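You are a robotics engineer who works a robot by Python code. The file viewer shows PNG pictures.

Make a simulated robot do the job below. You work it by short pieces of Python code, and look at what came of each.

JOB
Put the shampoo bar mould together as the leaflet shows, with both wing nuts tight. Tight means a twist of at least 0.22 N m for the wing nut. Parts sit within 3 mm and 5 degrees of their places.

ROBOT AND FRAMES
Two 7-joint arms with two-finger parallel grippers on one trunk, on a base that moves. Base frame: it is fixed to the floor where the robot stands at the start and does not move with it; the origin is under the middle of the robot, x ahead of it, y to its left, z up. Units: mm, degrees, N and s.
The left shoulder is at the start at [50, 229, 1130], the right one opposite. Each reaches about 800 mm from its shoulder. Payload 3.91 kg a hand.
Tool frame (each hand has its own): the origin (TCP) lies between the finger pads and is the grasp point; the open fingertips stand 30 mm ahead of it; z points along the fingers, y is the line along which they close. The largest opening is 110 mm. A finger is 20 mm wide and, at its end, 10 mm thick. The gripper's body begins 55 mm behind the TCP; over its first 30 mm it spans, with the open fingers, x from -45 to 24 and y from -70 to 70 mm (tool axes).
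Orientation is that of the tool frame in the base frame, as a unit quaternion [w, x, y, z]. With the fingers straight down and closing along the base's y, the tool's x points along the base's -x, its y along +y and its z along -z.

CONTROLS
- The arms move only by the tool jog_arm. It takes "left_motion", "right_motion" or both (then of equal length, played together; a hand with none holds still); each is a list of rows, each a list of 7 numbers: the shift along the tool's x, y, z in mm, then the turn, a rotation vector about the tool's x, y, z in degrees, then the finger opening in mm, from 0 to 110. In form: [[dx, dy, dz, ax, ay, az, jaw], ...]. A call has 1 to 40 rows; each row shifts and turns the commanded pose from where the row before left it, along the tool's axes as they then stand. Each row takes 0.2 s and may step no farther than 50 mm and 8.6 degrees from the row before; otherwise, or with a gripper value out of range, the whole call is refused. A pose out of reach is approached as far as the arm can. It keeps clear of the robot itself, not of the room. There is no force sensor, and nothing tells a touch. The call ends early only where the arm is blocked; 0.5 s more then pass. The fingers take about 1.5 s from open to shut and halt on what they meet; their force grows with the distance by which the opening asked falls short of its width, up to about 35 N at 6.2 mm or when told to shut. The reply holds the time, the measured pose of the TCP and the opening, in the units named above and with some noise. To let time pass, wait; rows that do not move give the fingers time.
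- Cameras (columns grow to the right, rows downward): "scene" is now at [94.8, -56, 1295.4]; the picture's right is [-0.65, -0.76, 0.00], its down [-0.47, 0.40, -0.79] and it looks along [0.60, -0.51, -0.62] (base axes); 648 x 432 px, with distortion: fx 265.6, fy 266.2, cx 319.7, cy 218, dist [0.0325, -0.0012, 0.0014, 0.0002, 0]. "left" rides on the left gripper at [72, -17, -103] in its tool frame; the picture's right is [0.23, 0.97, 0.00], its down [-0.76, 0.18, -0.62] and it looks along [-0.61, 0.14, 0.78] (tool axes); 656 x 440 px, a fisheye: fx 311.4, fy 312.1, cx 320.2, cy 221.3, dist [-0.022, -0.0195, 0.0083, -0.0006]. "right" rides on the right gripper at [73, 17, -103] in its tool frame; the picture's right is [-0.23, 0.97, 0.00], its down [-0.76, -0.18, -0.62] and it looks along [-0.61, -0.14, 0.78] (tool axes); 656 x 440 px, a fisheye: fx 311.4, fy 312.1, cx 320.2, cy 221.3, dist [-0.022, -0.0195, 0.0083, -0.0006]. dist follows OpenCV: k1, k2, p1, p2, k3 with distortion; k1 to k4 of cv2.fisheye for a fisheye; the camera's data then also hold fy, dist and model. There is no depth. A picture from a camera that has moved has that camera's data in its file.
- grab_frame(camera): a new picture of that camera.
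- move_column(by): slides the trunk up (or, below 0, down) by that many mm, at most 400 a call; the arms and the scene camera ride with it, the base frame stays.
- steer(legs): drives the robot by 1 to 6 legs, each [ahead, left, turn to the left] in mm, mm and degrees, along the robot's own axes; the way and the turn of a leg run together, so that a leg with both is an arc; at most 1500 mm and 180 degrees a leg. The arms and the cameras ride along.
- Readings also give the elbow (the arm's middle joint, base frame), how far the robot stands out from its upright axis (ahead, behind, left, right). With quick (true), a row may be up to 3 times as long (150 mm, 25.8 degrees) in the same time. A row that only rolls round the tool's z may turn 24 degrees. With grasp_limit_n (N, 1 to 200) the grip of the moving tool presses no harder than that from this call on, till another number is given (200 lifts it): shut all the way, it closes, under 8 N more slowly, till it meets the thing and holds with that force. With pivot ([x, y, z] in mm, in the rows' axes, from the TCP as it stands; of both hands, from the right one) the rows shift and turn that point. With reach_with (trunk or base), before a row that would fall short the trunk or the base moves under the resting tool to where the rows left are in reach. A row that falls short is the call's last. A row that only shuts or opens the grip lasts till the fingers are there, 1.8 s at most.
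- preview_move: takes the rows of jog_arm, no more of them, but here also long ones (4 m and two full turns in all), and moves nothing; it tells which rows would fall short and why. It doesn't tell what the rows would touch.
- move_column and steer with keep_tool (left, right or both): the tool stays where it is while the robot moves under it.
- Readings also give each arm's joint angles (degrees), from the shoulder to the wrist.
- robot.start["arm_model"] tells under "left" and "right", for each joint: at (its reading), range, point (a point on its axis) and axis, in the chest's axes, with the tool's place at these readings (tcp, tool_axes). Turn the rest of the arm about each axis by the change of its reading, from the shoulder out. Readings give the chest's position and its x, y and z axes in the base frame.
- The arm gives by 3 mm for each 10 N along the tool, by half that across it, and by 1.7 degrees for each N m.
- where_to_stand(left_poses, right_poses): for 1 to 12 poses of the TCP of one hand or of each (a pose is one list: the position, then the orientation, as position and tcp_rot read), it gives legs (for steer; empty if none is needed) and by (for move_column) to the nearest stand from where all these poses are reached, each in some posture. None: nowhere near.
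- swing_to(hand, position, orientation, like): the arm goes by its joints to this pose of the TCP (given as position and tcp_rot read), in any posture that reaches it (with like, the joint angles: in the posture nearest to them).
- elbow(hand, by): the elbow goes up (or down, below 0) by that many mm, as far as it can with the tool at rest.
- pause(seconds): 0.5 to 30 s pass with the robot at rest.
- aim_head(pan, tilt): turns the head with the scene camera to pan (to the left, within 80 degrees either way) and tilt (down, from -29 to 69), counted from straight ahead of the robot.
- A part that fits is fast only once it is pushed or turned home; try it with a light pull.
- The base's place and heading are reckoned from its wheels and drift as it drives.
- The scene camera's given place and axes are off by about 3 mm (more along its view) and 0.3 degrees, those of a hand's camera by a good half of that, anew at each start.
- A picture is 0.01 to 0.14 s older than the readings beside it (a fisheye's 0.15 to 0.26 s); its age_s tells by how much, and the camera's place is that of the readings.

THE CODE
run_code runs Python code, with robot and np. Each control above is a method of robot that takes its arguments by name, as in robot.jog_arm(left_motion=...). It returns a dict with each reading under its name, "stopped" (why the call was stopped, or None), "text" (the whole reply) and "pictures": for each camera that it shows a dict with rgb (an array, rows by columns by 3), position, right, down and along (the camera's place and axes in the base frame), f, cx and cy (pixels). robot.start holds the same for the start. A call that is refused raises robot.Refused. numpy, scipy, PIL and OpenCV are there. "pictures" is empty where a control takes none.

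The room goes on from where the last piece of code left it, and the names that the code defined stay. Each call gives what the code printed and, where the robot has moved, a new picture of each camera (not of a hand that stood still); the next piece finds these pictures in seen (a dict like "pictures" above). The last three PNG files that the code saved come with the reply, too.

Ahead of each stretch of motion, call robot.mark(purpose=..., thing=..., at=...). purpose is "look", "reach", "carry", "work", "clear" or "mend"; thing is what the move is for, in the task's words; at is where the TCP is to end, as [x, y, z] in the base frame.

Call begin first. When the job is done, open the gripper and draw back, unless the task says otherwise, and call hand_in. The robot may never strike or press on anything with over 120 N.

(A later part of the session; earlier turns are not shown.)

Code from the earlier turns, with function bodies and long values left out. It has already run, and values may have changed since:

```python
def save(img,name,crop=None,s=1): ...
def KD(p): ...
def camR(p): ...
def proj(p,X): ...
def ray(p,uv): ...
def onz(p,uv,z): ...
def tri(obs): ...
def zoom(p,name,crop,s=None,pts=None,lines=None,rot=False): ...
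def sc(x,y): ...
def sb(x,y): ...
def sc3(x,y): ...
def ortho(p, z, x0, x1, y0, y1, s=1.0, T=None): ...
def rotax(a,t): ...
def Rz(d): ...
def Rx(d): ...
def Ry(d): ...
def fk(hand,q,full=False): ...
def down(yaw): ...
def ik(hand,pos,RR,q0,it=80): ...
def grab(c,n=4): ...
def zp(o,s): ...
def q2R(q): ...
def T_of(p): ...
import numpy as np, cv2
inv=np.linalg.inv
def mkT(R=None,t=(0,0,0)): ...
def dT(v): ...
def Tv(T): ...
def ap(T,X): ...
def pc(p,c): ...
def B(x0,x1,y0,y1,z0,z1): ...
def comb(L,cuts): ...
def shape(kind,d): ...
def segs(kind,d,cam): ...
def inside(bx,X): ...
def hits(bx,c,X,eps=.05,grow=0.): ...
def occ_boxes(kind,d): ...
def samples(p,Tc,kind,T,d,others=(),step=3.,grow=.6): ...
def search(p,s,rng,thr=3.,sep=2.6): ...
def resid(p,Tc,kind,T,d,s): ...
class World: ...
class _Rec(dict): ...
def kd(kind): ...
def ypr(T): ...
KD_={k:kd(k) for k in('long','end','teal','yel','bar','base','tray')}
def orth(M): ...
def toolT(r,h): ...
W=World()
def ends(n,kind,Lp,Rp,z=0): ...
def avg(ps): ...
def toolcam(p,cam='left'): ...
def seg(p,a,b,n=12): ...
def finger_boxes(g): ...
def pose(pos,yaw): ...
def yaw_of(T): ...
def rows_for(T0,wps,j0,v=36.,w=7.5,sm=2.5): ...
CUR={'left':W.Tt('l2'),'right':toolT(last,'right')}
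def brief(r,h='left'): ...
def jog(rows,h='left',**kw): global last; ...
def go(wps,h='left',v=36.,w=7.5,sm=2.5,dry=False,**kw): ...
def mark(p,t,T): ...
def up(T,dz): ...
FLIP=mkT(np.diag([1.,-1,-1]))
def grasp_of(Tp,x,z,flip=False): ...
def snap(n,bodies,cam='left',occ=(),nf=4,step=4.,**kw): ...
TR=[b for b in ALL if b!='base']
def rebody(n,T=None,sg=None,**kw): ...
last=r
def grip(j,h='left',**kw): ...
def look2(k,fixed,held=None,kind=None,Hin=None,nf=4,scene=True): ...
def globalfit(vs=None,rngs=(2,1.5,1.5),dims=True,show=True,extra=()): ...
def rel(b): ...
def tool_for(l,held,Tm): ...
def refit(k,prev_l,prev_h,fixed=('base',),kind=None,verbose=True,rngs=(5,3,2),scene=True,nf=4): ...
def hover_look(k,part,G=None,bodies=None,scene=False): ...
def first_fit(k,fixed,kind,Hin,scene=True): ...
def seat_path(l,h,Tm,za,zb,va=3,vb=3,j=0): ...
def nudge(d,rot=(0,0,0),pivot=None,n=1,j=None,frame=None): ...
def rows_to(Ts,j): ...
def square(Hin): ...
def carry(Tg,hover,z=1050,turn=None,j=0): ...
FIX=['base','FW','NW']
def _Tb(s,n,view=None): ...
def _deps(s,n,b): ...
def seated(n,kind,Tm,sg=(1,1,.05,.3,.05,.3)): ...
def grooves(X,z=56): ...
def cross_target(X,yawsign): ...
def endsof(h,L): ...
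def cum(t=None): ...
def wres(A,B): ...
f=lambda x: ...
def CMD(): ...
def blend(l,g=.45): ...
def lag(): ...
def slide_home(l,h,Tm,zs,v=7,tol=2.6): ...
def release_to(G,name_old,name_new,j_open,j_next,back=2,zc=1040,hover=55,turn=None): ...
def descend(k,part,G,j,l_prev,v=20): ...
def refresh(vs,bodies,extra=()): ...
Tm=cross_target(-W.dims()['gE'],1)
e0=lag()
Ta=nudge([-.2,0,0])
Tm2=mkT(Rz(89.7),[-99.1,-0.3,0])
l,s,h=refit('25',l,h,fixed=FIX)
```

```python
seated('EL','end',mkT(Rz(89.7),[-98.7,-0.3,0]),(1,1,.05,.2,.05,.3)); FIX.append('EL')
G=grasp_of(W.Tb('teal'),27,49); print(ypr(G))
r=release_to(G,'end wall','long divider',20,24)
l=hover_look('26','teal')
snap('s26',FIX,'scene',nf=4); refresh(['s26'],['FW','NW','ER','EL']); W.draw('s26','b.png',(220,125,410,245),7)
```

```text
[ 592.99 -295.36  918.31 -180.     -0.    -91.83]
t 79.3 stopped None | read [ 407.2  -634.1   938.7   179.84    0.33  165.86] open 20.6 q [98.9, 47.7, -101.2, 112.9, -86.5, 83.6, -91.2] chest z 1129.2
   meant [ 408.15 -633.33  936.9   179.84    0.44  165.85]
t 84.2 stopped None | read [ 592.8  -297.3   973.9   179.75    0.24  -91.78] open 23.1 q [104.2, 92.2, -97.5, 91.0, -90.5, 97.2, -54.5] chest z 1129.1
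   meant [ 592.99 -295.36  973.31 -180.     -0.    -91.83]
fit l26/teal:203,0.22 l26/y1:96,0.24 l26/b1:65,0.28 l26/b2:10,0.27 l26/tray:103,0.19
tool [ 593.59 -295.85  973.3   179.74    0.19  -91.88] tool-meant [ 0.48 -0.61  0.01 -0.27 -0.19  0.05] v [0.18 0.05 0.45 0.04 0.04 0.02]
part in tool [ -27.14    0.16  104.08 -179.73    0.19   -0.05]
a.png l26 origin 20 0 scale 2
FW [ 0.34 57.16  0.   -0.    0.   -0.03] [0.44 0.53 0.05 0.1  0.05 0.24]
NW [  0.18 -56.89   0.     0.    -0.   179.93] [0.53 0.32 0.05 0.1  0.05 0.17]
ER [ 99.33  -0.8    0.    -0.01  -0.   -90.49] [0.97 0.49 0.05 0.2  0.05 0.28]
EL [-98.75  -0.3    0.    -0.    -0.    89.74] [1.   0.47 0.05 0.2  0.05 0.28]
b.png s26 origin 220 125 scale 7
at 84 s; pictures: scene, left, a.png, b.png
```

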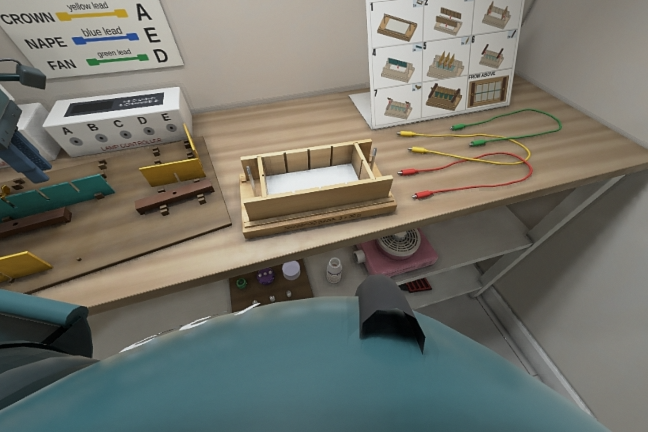

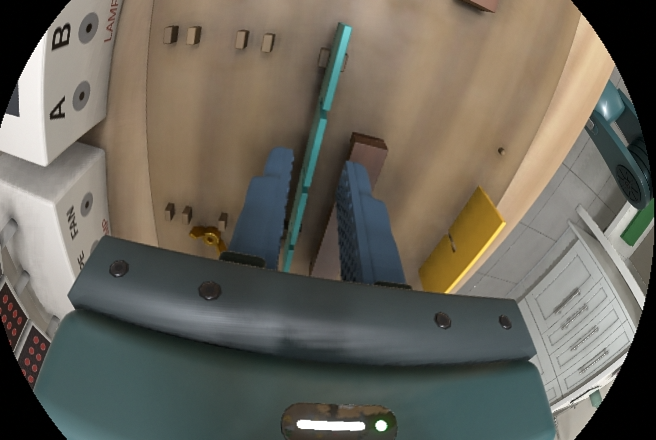

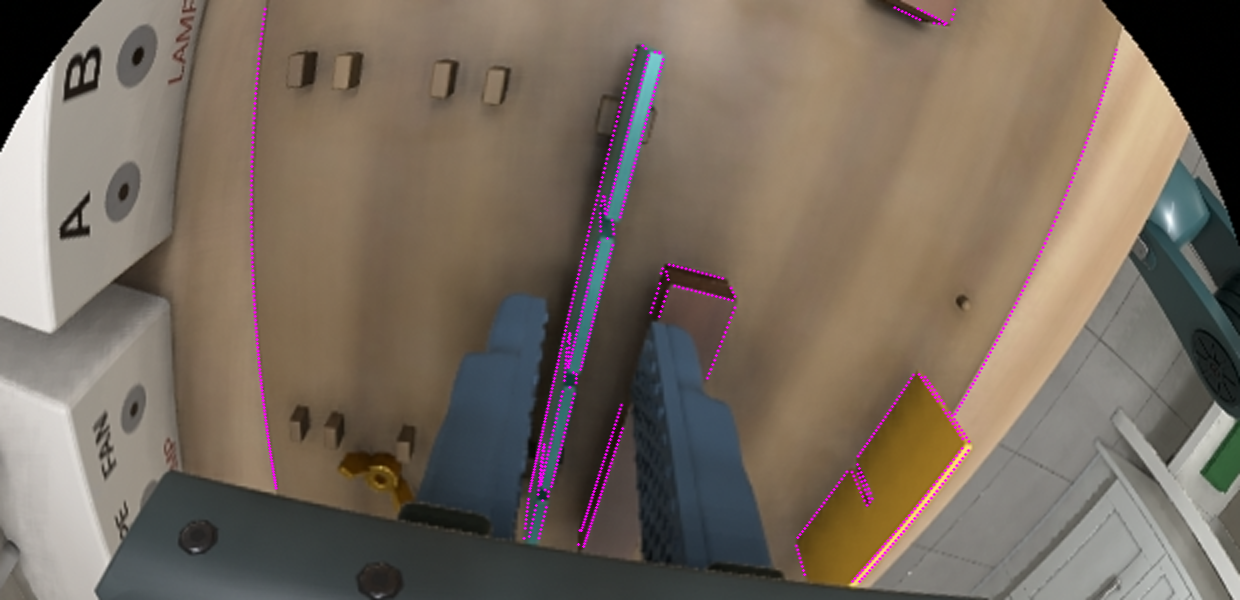

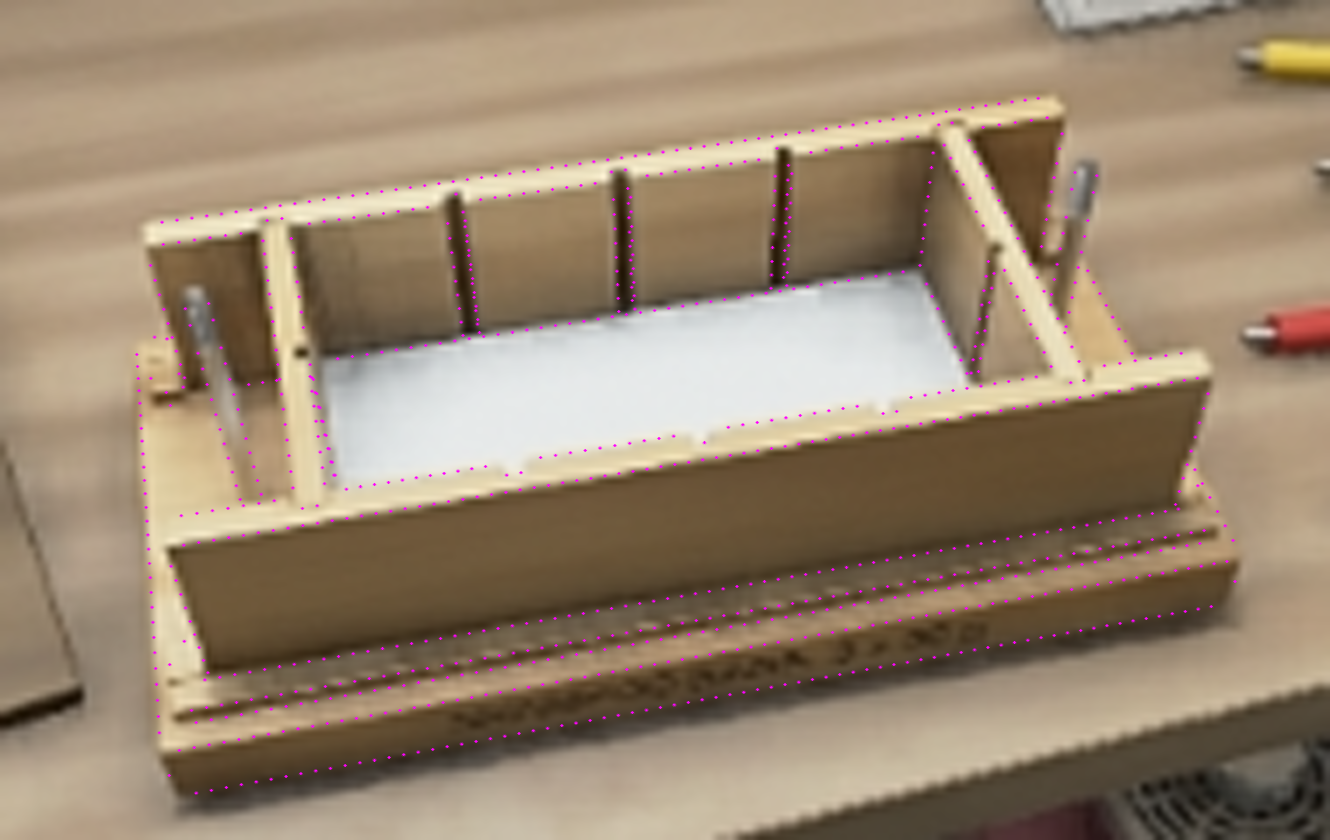

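```python
l,Hin,ok=descend('27','teal',G,18,'l26')
assert ok and abs(Hin[1,3])<1.5
r=grip(0); assert r['left_opening']>1
def teal_target():
    d=W.dims(); yb=-d['eT']/2+d['egD']; a=ap(rel('EL'),[0,yb,56]); b=ap(rel('ER'),[0,yb,56]); print('grooves',a,b,'gap',np.linalg.norm(a-b))
    c=(a+b)/2; v=b-a; return mkT(Rz(np.degrees(np.arctan2(v[1],v[0]))),[c[0],c[1],0])
Hin=square(Hin); Tm=teal_target(); Tg=W.Tb('base')@Tm@inv(Hin); print(ypr(Tm),ypr(Tg))
mark('carry','long divider',up(Tg,6))
r=carry(Tg,61.5,z=1045); TR.remove('teal')
l,s,h=first_fit('28',FIX,'teal',Hin); endsof(h,194.3); blend(l)
W.draw(l,'a.png',(200,0,500,290),3); W.draw(s,'b.png',(220,95,410,245),6)
```

```text
residual (mould axes) [ 0.34  0.7  -0.01] [-0.3   0.13 -0.05]
t 85.6 stopped None | read [ 593.2  -297.9   918.7   179.92    0.24  -91.78] open 18.2 q [98.1, 92.6, -101.6, 91.6, -90.6, 86.7, -54.4] chest z 1129.1
   meant [ 592.99 -295.36  918.31 -180.     -0.    -91.83]
fit l27/teal:192,0.36 l27/y1:62,0.67 l27/b1:29,0.27 l27/b2:21,0.33 l27/tray:94,0.18
part in tool [ -27.66   -0.01   50.42 -179.97    0.2    -0.02]
t 86.4 stopped None | read [ 593.4  -297.8   918.7   179.84   -0.33  -91.94] open 3.2 q [98.1, 92.6, -101.5, 91.2, -90.1, 86.6, -54.8] chest z 1129.1
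   meant [ 592.78 -295.17  918.31 -179.84   -0.11  -91.8 ]
grooves [-97.75  -0.31  56.  ] [98.33 -0.79 56.  ] gap 196.07996717405388
[ 0.29 -0.55  0.    0.    0.   -0.14] [ 396.27 -761.22  934.36 -180.     -0.   -103.99]
t 91.6 stopped None | read [ 396.8  -761.6   996.    179.84   -0.02 -104.38] open 3.2 q [98.6, 24.1, -92.1, 87.4, -82.1, 91.8, -2.5] chest z 1131.4
   meant [ 396.27 -761.22  995.86 -180.     -0.   -103.99]
fit l28/base:92,0.23 l28/FW:187,0.23 l28/NW:167,0.22 l28/ER:96,0.34 l28/h28:116,0.16 s28/base:343,0.19 s28/FW:38,0.12 s28/NW:102,0.11 s28/ER:23,0.27 s28/EL:29,0.41 s28/h28:107,0.23
part in mould [ 0.19 -0.22 63.18  0.16  0.07 -0.55] sd [0.36 0.2  0.42 0.15 0.32 0.16]
in hand [ -28.55    0.06   48.71 -179.74   -0.12    0.23] was [-27.66   0.    50.42 180.     0.     0.  ]
tool [ 396.47 -762.02  995.85  179.9    -0.05 -104.17] tool-meant [ 0.74 -0.39  0.01 -0.1   0.05  0.18] v [-0.27 -0.3  -0.61 -0.    0.01 -0.04]
ends [[97.33, -1.15, 63.06], [-96.96, 0.72, 63.3]]
residual (mould axes) [ 0.74  0.39 -0.01] [-0.1  -0.05 -0.18]
a.png l28 origin 200 0 scale 3
b.png s28 origin 220 95 scale 6
at 92 s; pictures: scene, left, a.png, b.png
```

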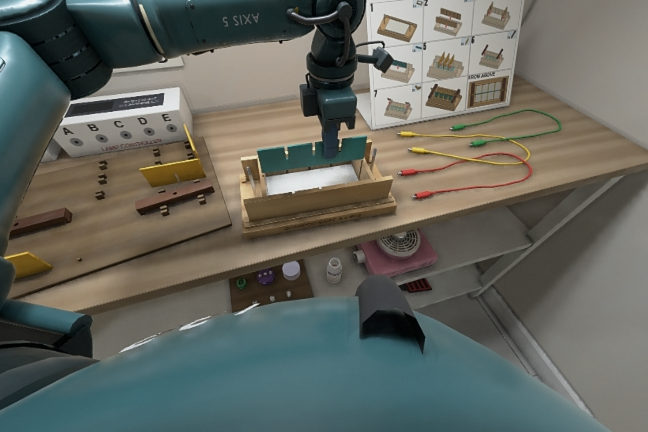

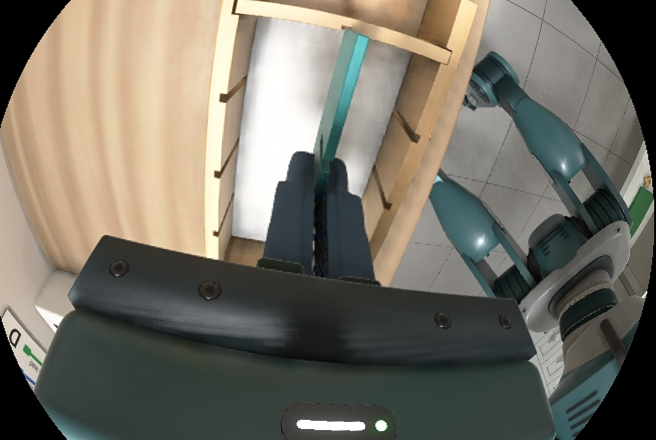

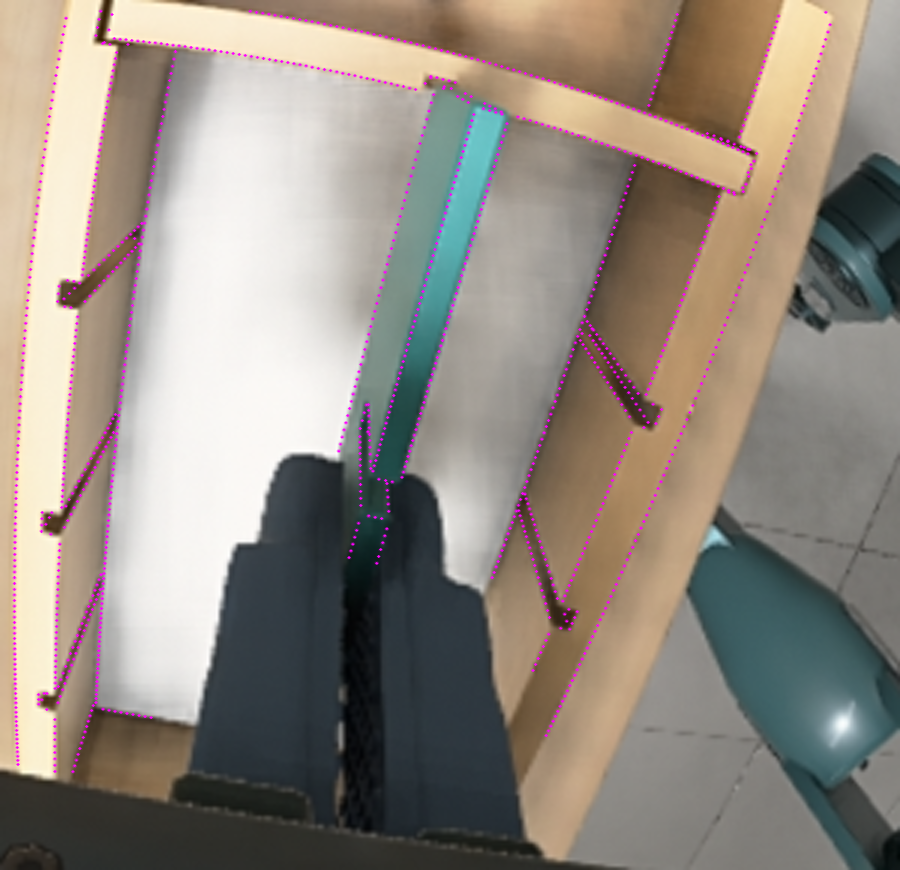

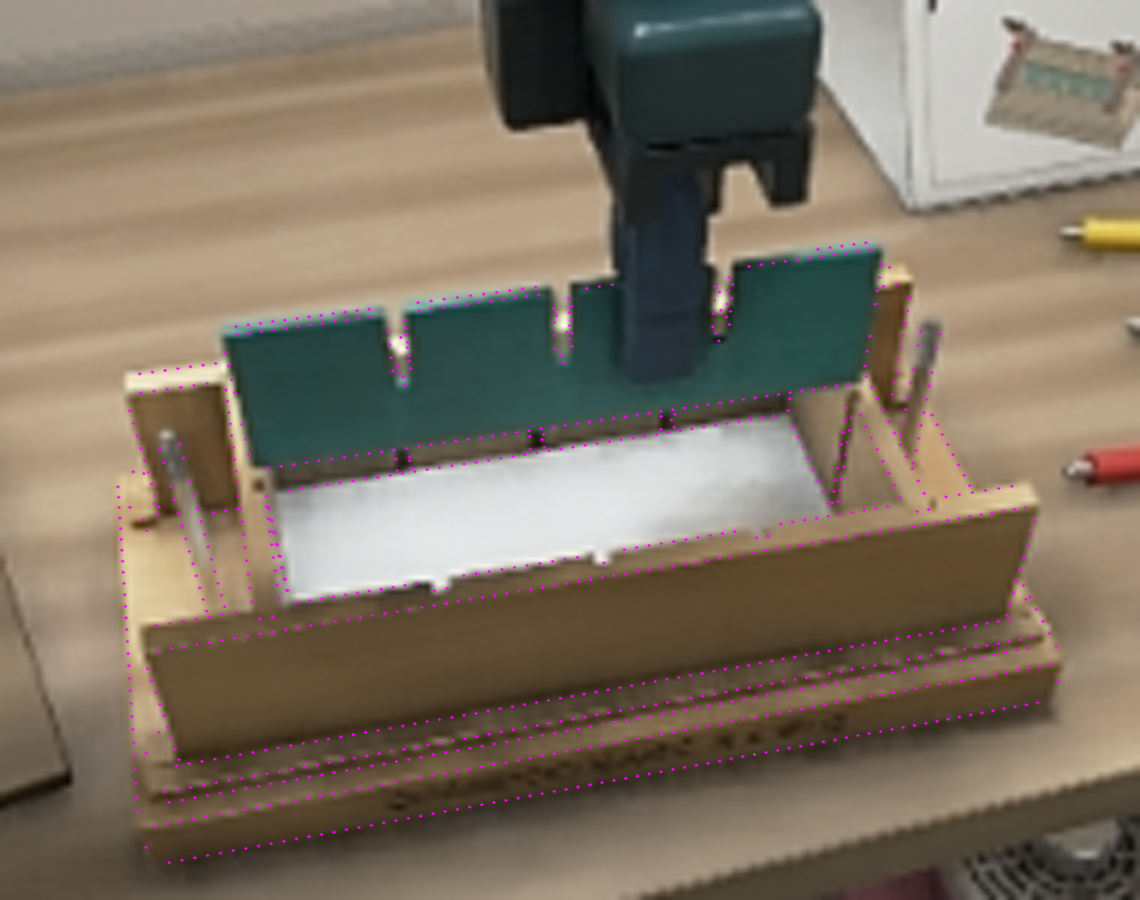

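```python
def _Tb(s,n,view=None):
    b=s.bodies[n]; T=b['T']@dT(s.x['b:'+n])
    if b['zref']: T[2,3]+=s.x[b['zref']][0]
    if b.get('parent'): T=s.Tb(b['parent'])@T
    if b.get('view'): T=s.Tt(b['view'])@T
    return T
def _deps(s,n,b):
    v=s.views[n]; bb=s.bodies[b]
    return {'v:'+n,'c:'+v['cam'],'b:'+b,'odo' if v['pre'] else '',bb['zref'],'b:'+str(bb.get('parent'))}|{'d:'+k for k in KD_[bb['kind']]}|({'v:'+bb['view'],'c:left'} if bb.get('view') else set())
World.Tb=_Tb; World.deps=_deps
PAD=mkT(Rz(0.06)@Rx(-0.1),[0,0.08,0])
def attach(h,l,kind,Hin,sg=(2,.2,2,.15,1,.08)):
    R0=FLIP[:3,:3]@Rz(0 if Hin[0,0]>0 else 180)
    W.add_body(h,kind,PAD@mkT(R0,[Hin[0,3],0,Hin[2,3]]),sg); W.bodies[h]['view']=l
def first_fit(k,fixed,kind,Hin,scene=True,free=(),**kw):
    h='h'+k; l,s='l'+k,'s'+k; snap(l,list(fixed)+[h]); attach(h,l,kind,Hin,**kw); vs=[l]
    W.solve([l],['v:'+l],rngs=(6,4,3,2),only=fixed,verbose=False)
    if scene:
        snap(s,list(fixed)+[h],'scene',tools=[(last['left_opening'],W.Tt(l))],nf=3); vs.append(s)
        W.solve([s],['v:'+s],rngs=(2,1.5),only=fixed,verbose=False)
    W.solve(vs,['b:'+h],rngs=(5,3,2),only=[h],verbose=False)
    W.solve(vs,['b:'+h]+['v:'+v for v in vs]+['b:'+b for b in free],rngs=(2,1.5),sep=3.2)
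    print('part in mould',ypr(rel(h)),'sd',W.sd['b:'+h]); print('in hand',ypr(inv(W.Tt(l))@W.Tb(h)),'was',ypr(Hin))
    for b in free: print('  ',b,ypr(rel(b)))
    return l,s,h
def refit(k,prev_l,prev_h,fixed,**kw): return first_fit(k,fixed,W.bodies[prev_h]['kind'],inv(W.Tt(prev_l))@W.Tb(prev_h),**kw)
attach(h,l,'teal',inv(W.Tt(l))@W.Tb(h))
refresh(['l28','s28','s26','l25','l22'],['FW','NW','ER','EL'],[h]); print('in hand',ypr(inv(W.Tt(l))@W.Tb(h)))
Tm=teal_target(); endsof(h,194.3); blend(l)
W.draw(l,'a.png',(300,0,400,70),12); zoom(W.views[l]['p'],'b.png',(300,0,400,70),12)
```

```text
FW [ 0.49 57.02  0.   -0.   -0.01 -0.09] [0.13 0.13 0.05 0.09 0.05 0.07]
NW [  0.17 -57.2    0.     0.01   0.01 179.85] [0.14 0.1  0.05 0.09 0.04 0.03]
ER [ 99.38  -1.05   0.01   0.02   0.   -90.4 ] [0.16 0.23 0.05 0.19 0.05 0.11]
EL [-98.7   -0.3   -0.    -0.    -0.    89.76] [1.   0.38 0.05 0.2  0.05 0.27]
h28 [ 0.11 -0.6  63.39 -0.21  0.34 -0.42] [0.37 0.11 0.44 0.1  0.33 0.07]
in hand [-28.74   0.25  48.78 179.89  -0.4    0.06]
grooves [-97.7  -0.3  56. ] [98.36 -1.04 56.01] gap 196.0573491901573
ends [[97.26, -1.31, 62.82], [-97.03, 0.1, 63.96]]
residual (mould axes) [0.84 0.17 0.28] [-0.1  -0.06 -0.21]
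a.png l28 origin 300 0 scale 12
b.png origin 300 0 scale 12
at 92 s; pictures: a.png, b.png
```

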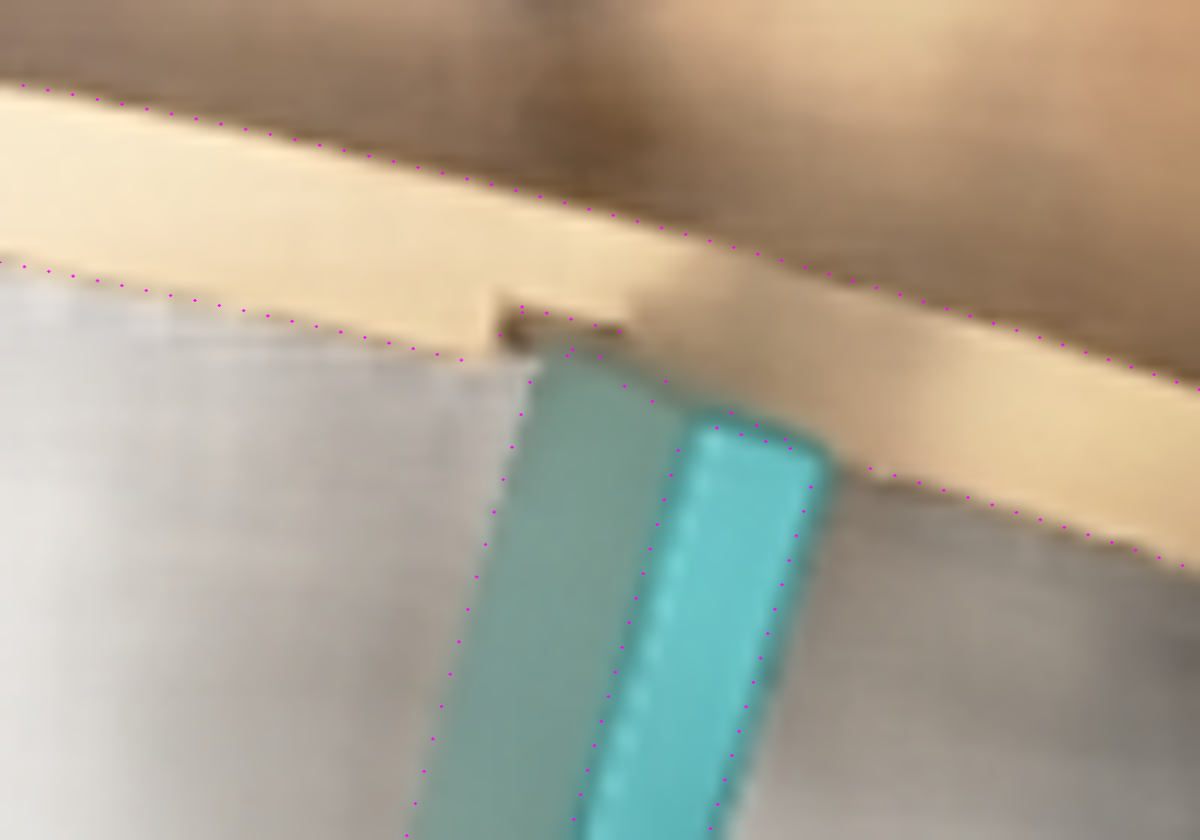

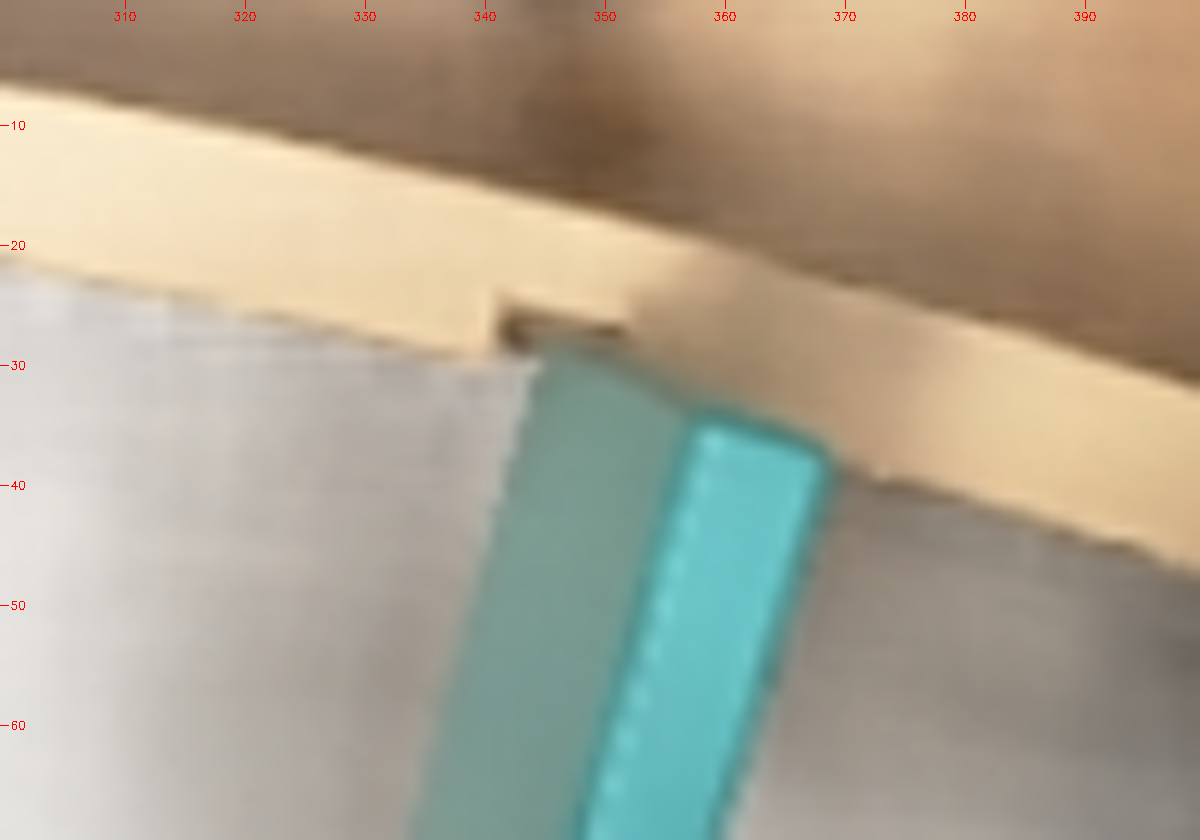

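```python
blend(l,.55)
r=seat_path(l,h,Tm,62,58,1.5,2.2)
l,s,h=refit('29',l,h,FIX); endsof(h,194.3); blend(l)
W.draw(l,'a.png',(300,0,400,70),12); W.draw(s,'b.png',(235,115,395,215),8)
```

```text
residual (mould axes) [0.84 0.17 0.28] [-0.1  -0.06 -0.21]
t 92.5 stopped None | read [ 396.2  -763.6   991.1  -179.85   -0.55 -104.22] open 3.2 q [98.1, 24.4, -92.3, 87.9, -82.9, 90.8, -2.2] chest z 1131.4
   meant [ 396.11 -761.97  990.92 -179.89   -0.4  -104.01]
fit l29/base:92,0.24 l29/FW:183,0.20 l29/NW:171,0.18 l29/ER:97,0.18 l29/h29:117,0.25 s29/base:343,0.19 s29/FW:37,0.17 s29/NW:103,0.11 s29/ER:24,0.28 s29/EL:29,0.30 s29/h29:98,0.23
part in mould [ 1.49  0.2  58.47  0.31 -0.79 -0.46] sd [0.4  0.11 0.4  0.11 0.35 0.07]
in hand [ -28.02    0.23   48.38 -179.94    0.32    0.1 ] was [-28.74   0.25  48.78 179.89  -0.4    0.06]
ends [[98.63, -0.57, 59.8], [-95.64, 0.98, 57.13]]
residual (mould axes) [0.85 0.73 0.25] [ 0.09 -0.11 -0.31]
a.png l29 origin 300 0 scale 12
b.png s29 origin 235 115 scale 8
at 93 s; pictures: scene, left, a.png, b.png
```

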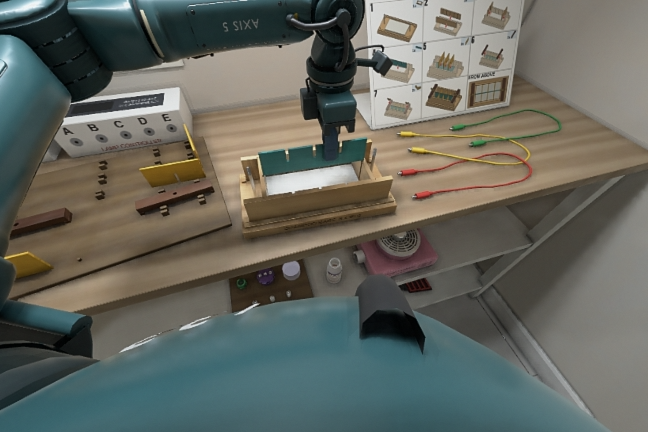

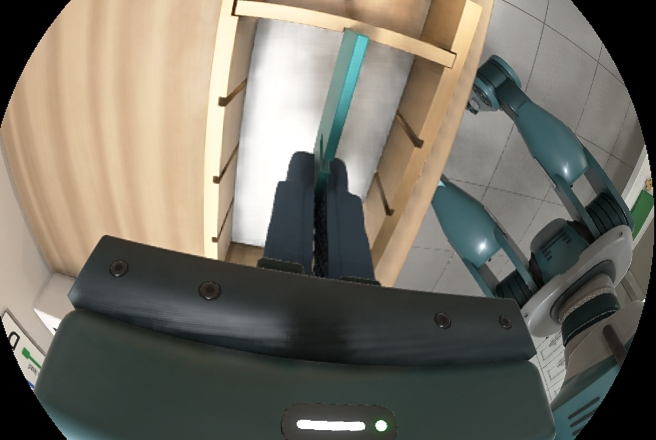

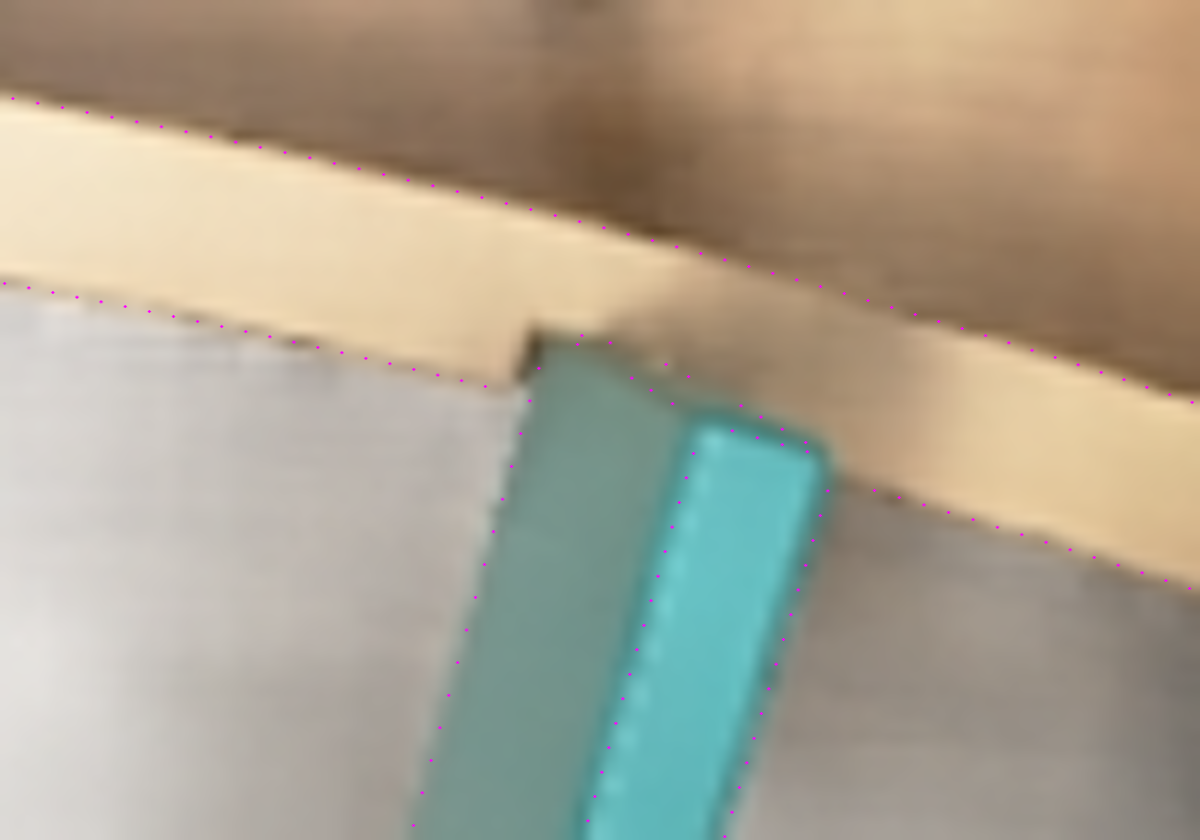

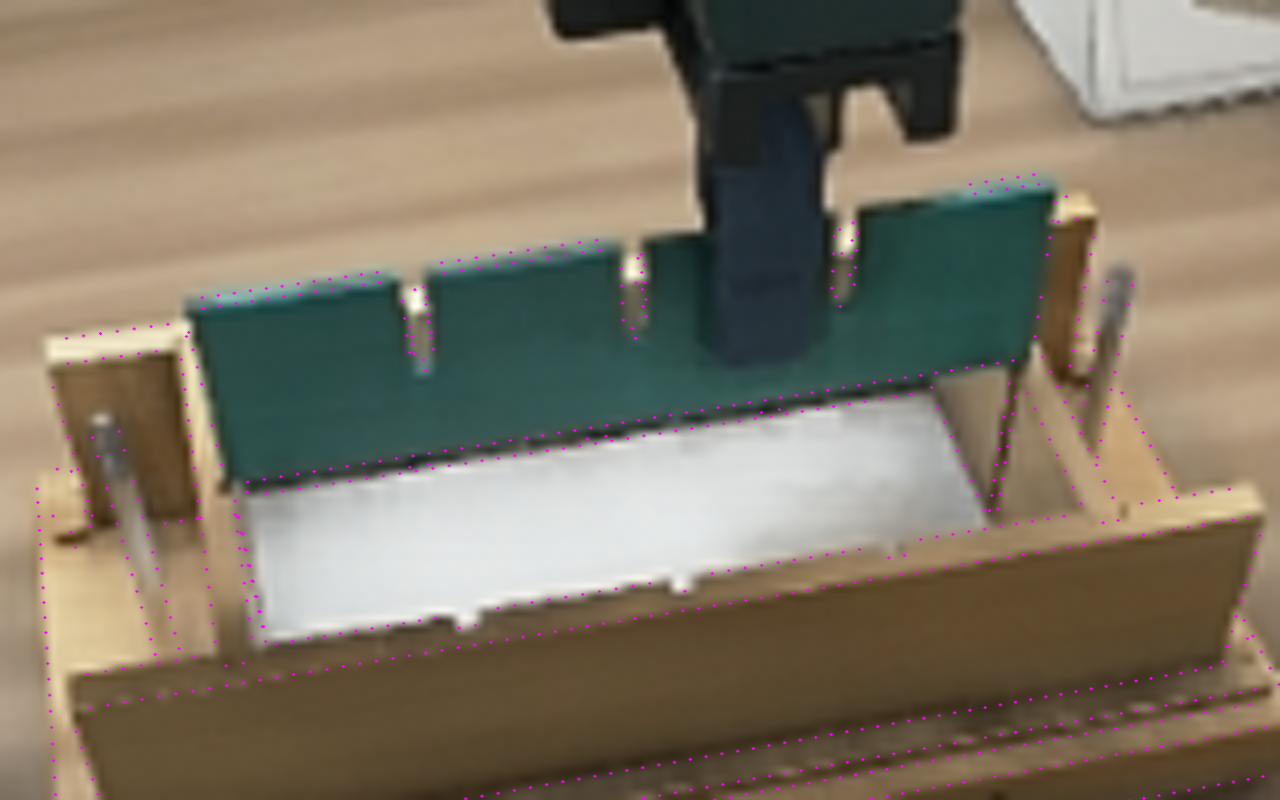

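```python
Hav=PAD@mkT(FLIP[:3,:3],[-28.35,0.05,48.6]); 
def tool_for2(H,Tm): return W.Tb('base')@Tm@inv(H)
blend(l,.85)
Ta=tool_for2(Hav,mkT(None,[0,0,57.8])@Tm); print(Tv(inv(CUR['left'])@Ta))
r=go([(Ta,0,1.2)],sm=1)
l,s,h=first_fit('30',FIX,'teal',Hav,sg=(.5,.15,.5,.12,.2,.06)); endsof(h,194.3); blend(l)
W.draw(l,'a.png',(300,0,400,70),12); zoom(W.views[s]['p'],'b.png',(245,145,295,195),16)
```

```text
residual (mould axes) [0.85 0.73 0.25] [ 0.09 -0.11 -0.31]
[-0.31  0.6   0.64 -0.14 -0.46 -0.15]
t 93.4 stopped None | read [ 394.6  -762.8   990.9   179.77   -0.11 -103.65] open 3.2 q [98.1, 24.2, -92.4, 87.8, -82.5, 91.3, -1.6] chest z 1131.4
   meant [ 396.06 -761.91  990.34 -179.9    -0.   -104.01]
fit l30/base:94,0.20 l30/FW:186,0.17 l30/NW:171,0.18 l30/ER:100,0.22 l30/h30:116,0.29 s30/base:343,0.19 s30/FW:30,0.11 s30/NW:102,0.14 s30/ER:24,0.29 s30/EL:29,0.32 s30/h30:98,0.52
part in mould [ 0.21 -1.16 57.4  -0.05 -0.07  0.1 ] sd [0.25 0.09 0.35 0.09 0.17 0.05]
in hand [ -28.35    0.28   48.48 -179.95    0.07    0.1 ] was [-28.35   0.19  48.6  179.9    0.     0.06]
ends [[97.36, -0.99, 57.52], [-96.94, -1.33, 57.28]]
residual (mould axes) [ 0.6   0.58 -0.31] [-0.12 -0.09  0.09]
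a.png l30 origin 300 0 scale 12
b.png origin 245 145 scale 16
at 93 s; pictures: scene, a.png, b.png
```

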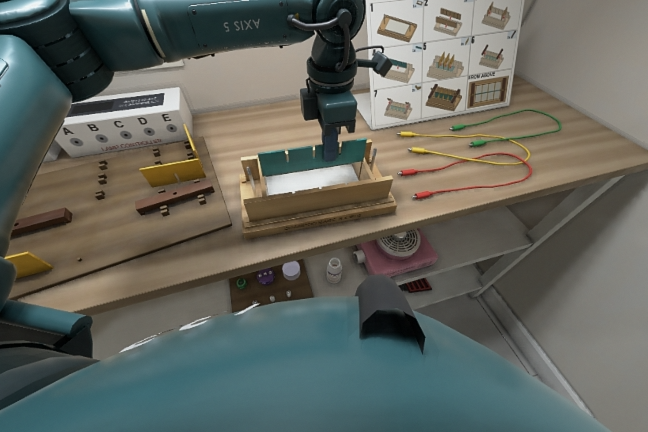

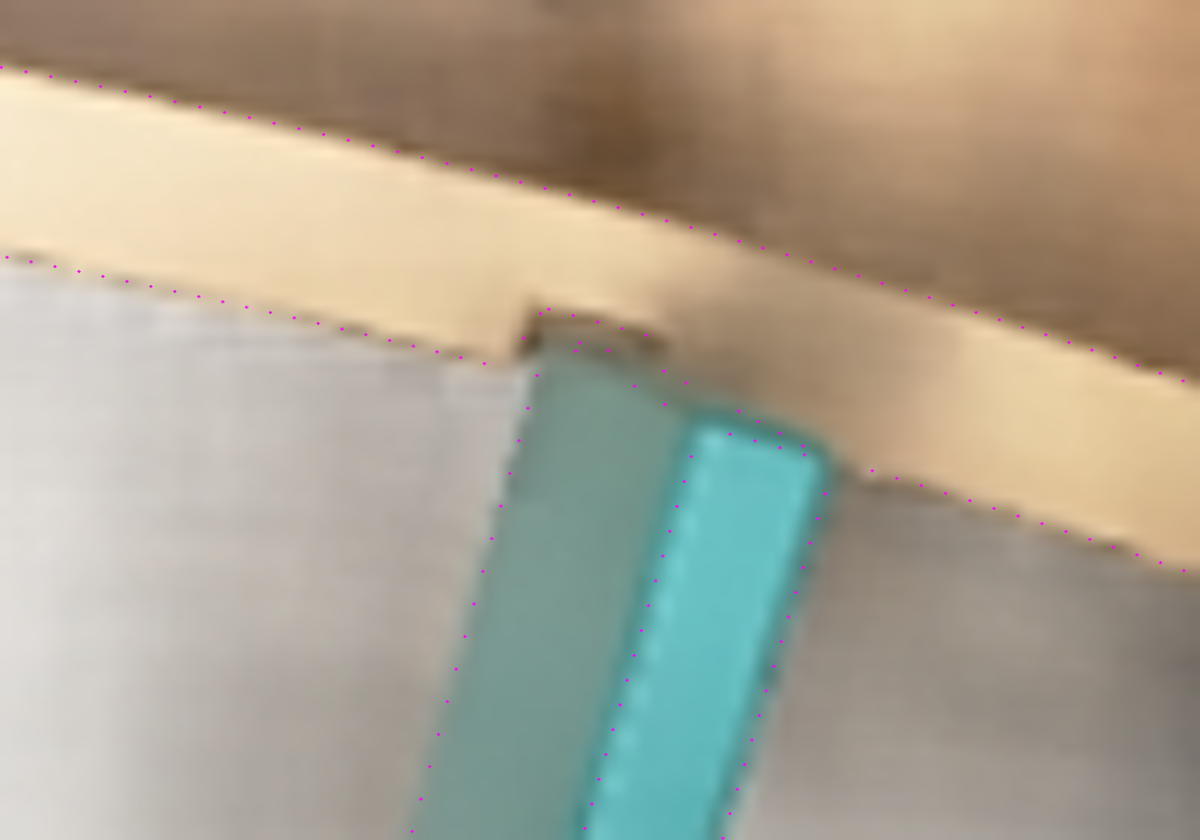

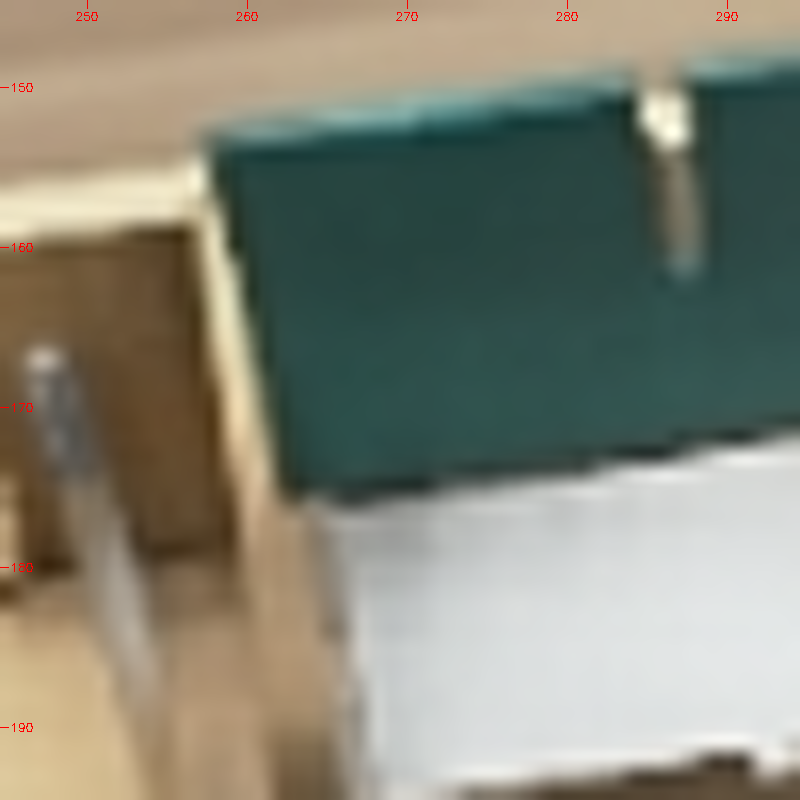

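```python
CUR['left']=CMD(); print(lag())
Ta=nudge([0,.08,0],[0,0,-.27],pivot=ap(W.Tb(h),[97,0,0])); r=jog(rows_to([Ta,Ta,up(Ta,-2),up(Ta,-4)],0)); print('lag',lag())
l,s,h=first_fit('31',FIX,'teal',Hav,sg=(1,.15,1,.12,1,.06),free=['ER']); endsof(h,194.3); blend(l)
W.draw(l,'a.png',(300,0,400,70),12); W.draw(s,'b.png',(235,115,395,215),8)
```

```text
[-1.03 -1.74  0.77 -0.13  0.3   0.1 ]
t 94.5 stopped None | read [ 395.4  -763.    986.9   179.93   -0.09 -104.13] open 3.2 q [97.7, 24.2, -92.5, 87.9, -82.9, 90.9, -2.1] chest z 1131.4
   meant [ 396.02 -761.15  986.13 -179.97    0.09 -104.01]
lag [-0.62 -1.85  0.77 -0.15  0.14 -0.12]
fit l31/base:94,0.23 l31/FW:181,0.20 l31/NW:173,0.16 l31/ER:100,0.23 l31/h31:116,0.28 s31/base:316,0.20 s31/FW:31,0.13 s31/NW:103,0.13 s31/ER:24,0.26 s31/EL:29,0.37 s31/h31:98,0.18
part in mould [ 0.43 -1.44 55.06 -0.03 -0.21 -0.35] sd [0.36 0.09 0.35 0.09 0.31 0.05]
in hand [ -28.24    0.26   48.27 -179.97    0.13    0.1 ] was [-28.35   0.19  48.6  179.9    0.     0.06]
   ER [ 99.38  -0.9    0.    -0.01  -0.   -90.25]
ends [[97.58, -2.04, 55.42], [-96.72, -0.84, 54.7]]
residual (mould axes) [ 0.65 -0.39  1.19] [-0.08 -0.17 -0.1 ]
a.png l31 origin 300 0 scale 12
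b.png s31 origin 235 115 scale 8
at 94 s; pictures: scene, left, a.png, b.png
```

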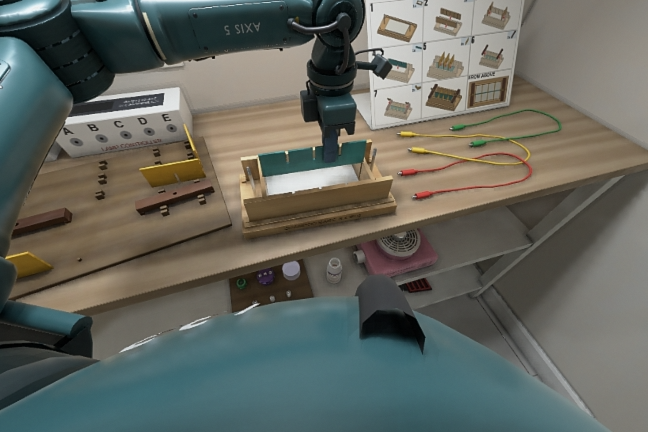

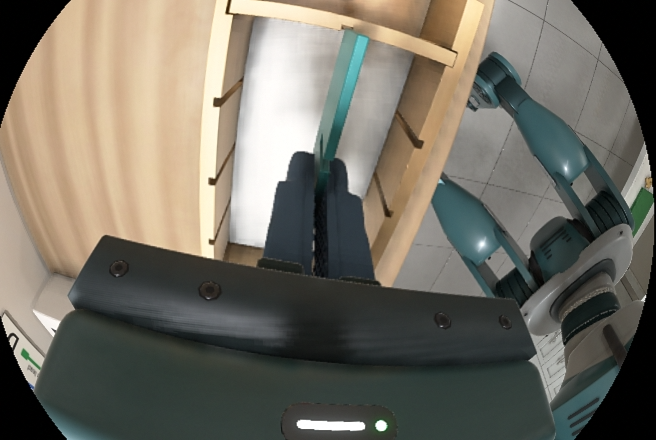

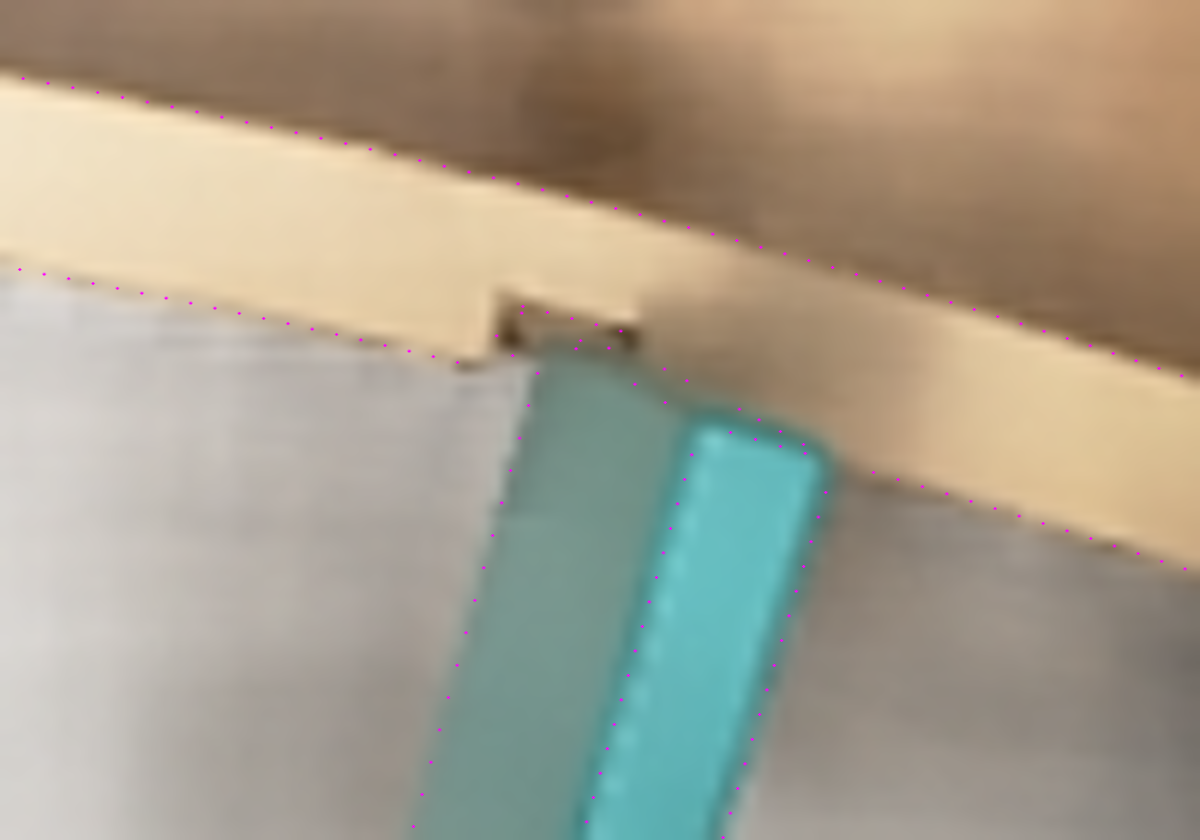

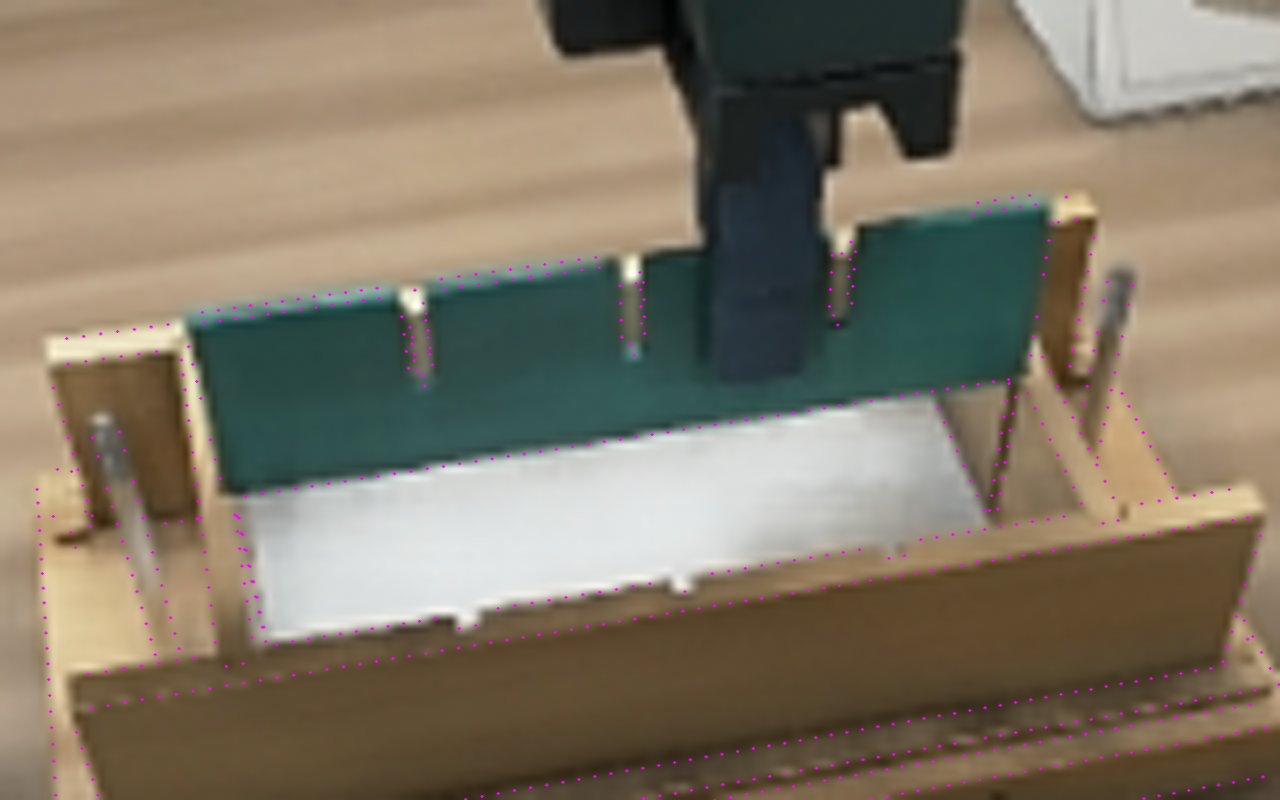

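```python
CUR['left']=CMD()
Ta=nudge([0,.6,0.3]); Tb_=nudge([0,1.2,0.]); r=jog(rows_to([Ta,Tb_,up(Tb_,-1.5)],0)); print('lag',lag())
l,s,h=first_fit('32',FIX,'teal',Hav,sg=(1,.15,1,.12,1,.06),free=['ER']); endsof(h,194.3); blend(l)
W.draw(l,'a.png',(300,0,400,70),12); W.draw(s,'b.png',(235,115,395,215),8)
```

```text
t 95.3 stopped None | read [ 397.2  -762.4   985.2   179.82    0.14 -104.22] open 3.2 q [97.6, 24.1, -92.6, 87.5, -82.9, 90.9, -2.4] chest z 1131.3
   meant [ 397.19 -761.44  984.63 -179.97    0.09 -104.01]
lag [ 0.01 -0.96  0.57  0.1   0.19 -0.21]
fit l32/base:93,0.25 l32/FW:183,0.19 l32/NW:178,0.19 l32/ER:101,0.19 l32/h32:113,0.28 s32/base:316,0.20 s32/FW:31,0.11 s32/NW:103,0.14 s32/ER:24,0.25 s32/EL:29,0.27 s32/h32:95,0.22
part in mould [ 0.72 -0.06 53.21 -0.1  -0.14 -0.42] sd [0.34 0.09 0.36 0.1  0.31 0.05]
in hand [ -28.24    0.27   48.54 -179.97    0.22    0.1 ] was [-28.35   0.19  48.6  179.9    0.     0.06]
   ER [ 99.36  -0.9    0.    -0.01  -0.   -90.31]
ends [[97.87, -0.77, 53.46], [-96.42, 0.66, 52.97]]
residual (mould axes) [ 1.07 -0.17  1.02] [-0.15 -0.01 -0.16]
a.png l32 origin 300 0 scale 12
b.png s32 origin 235 115 scale 8
at 95 s; pictures: scene, a.png, b.png
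```

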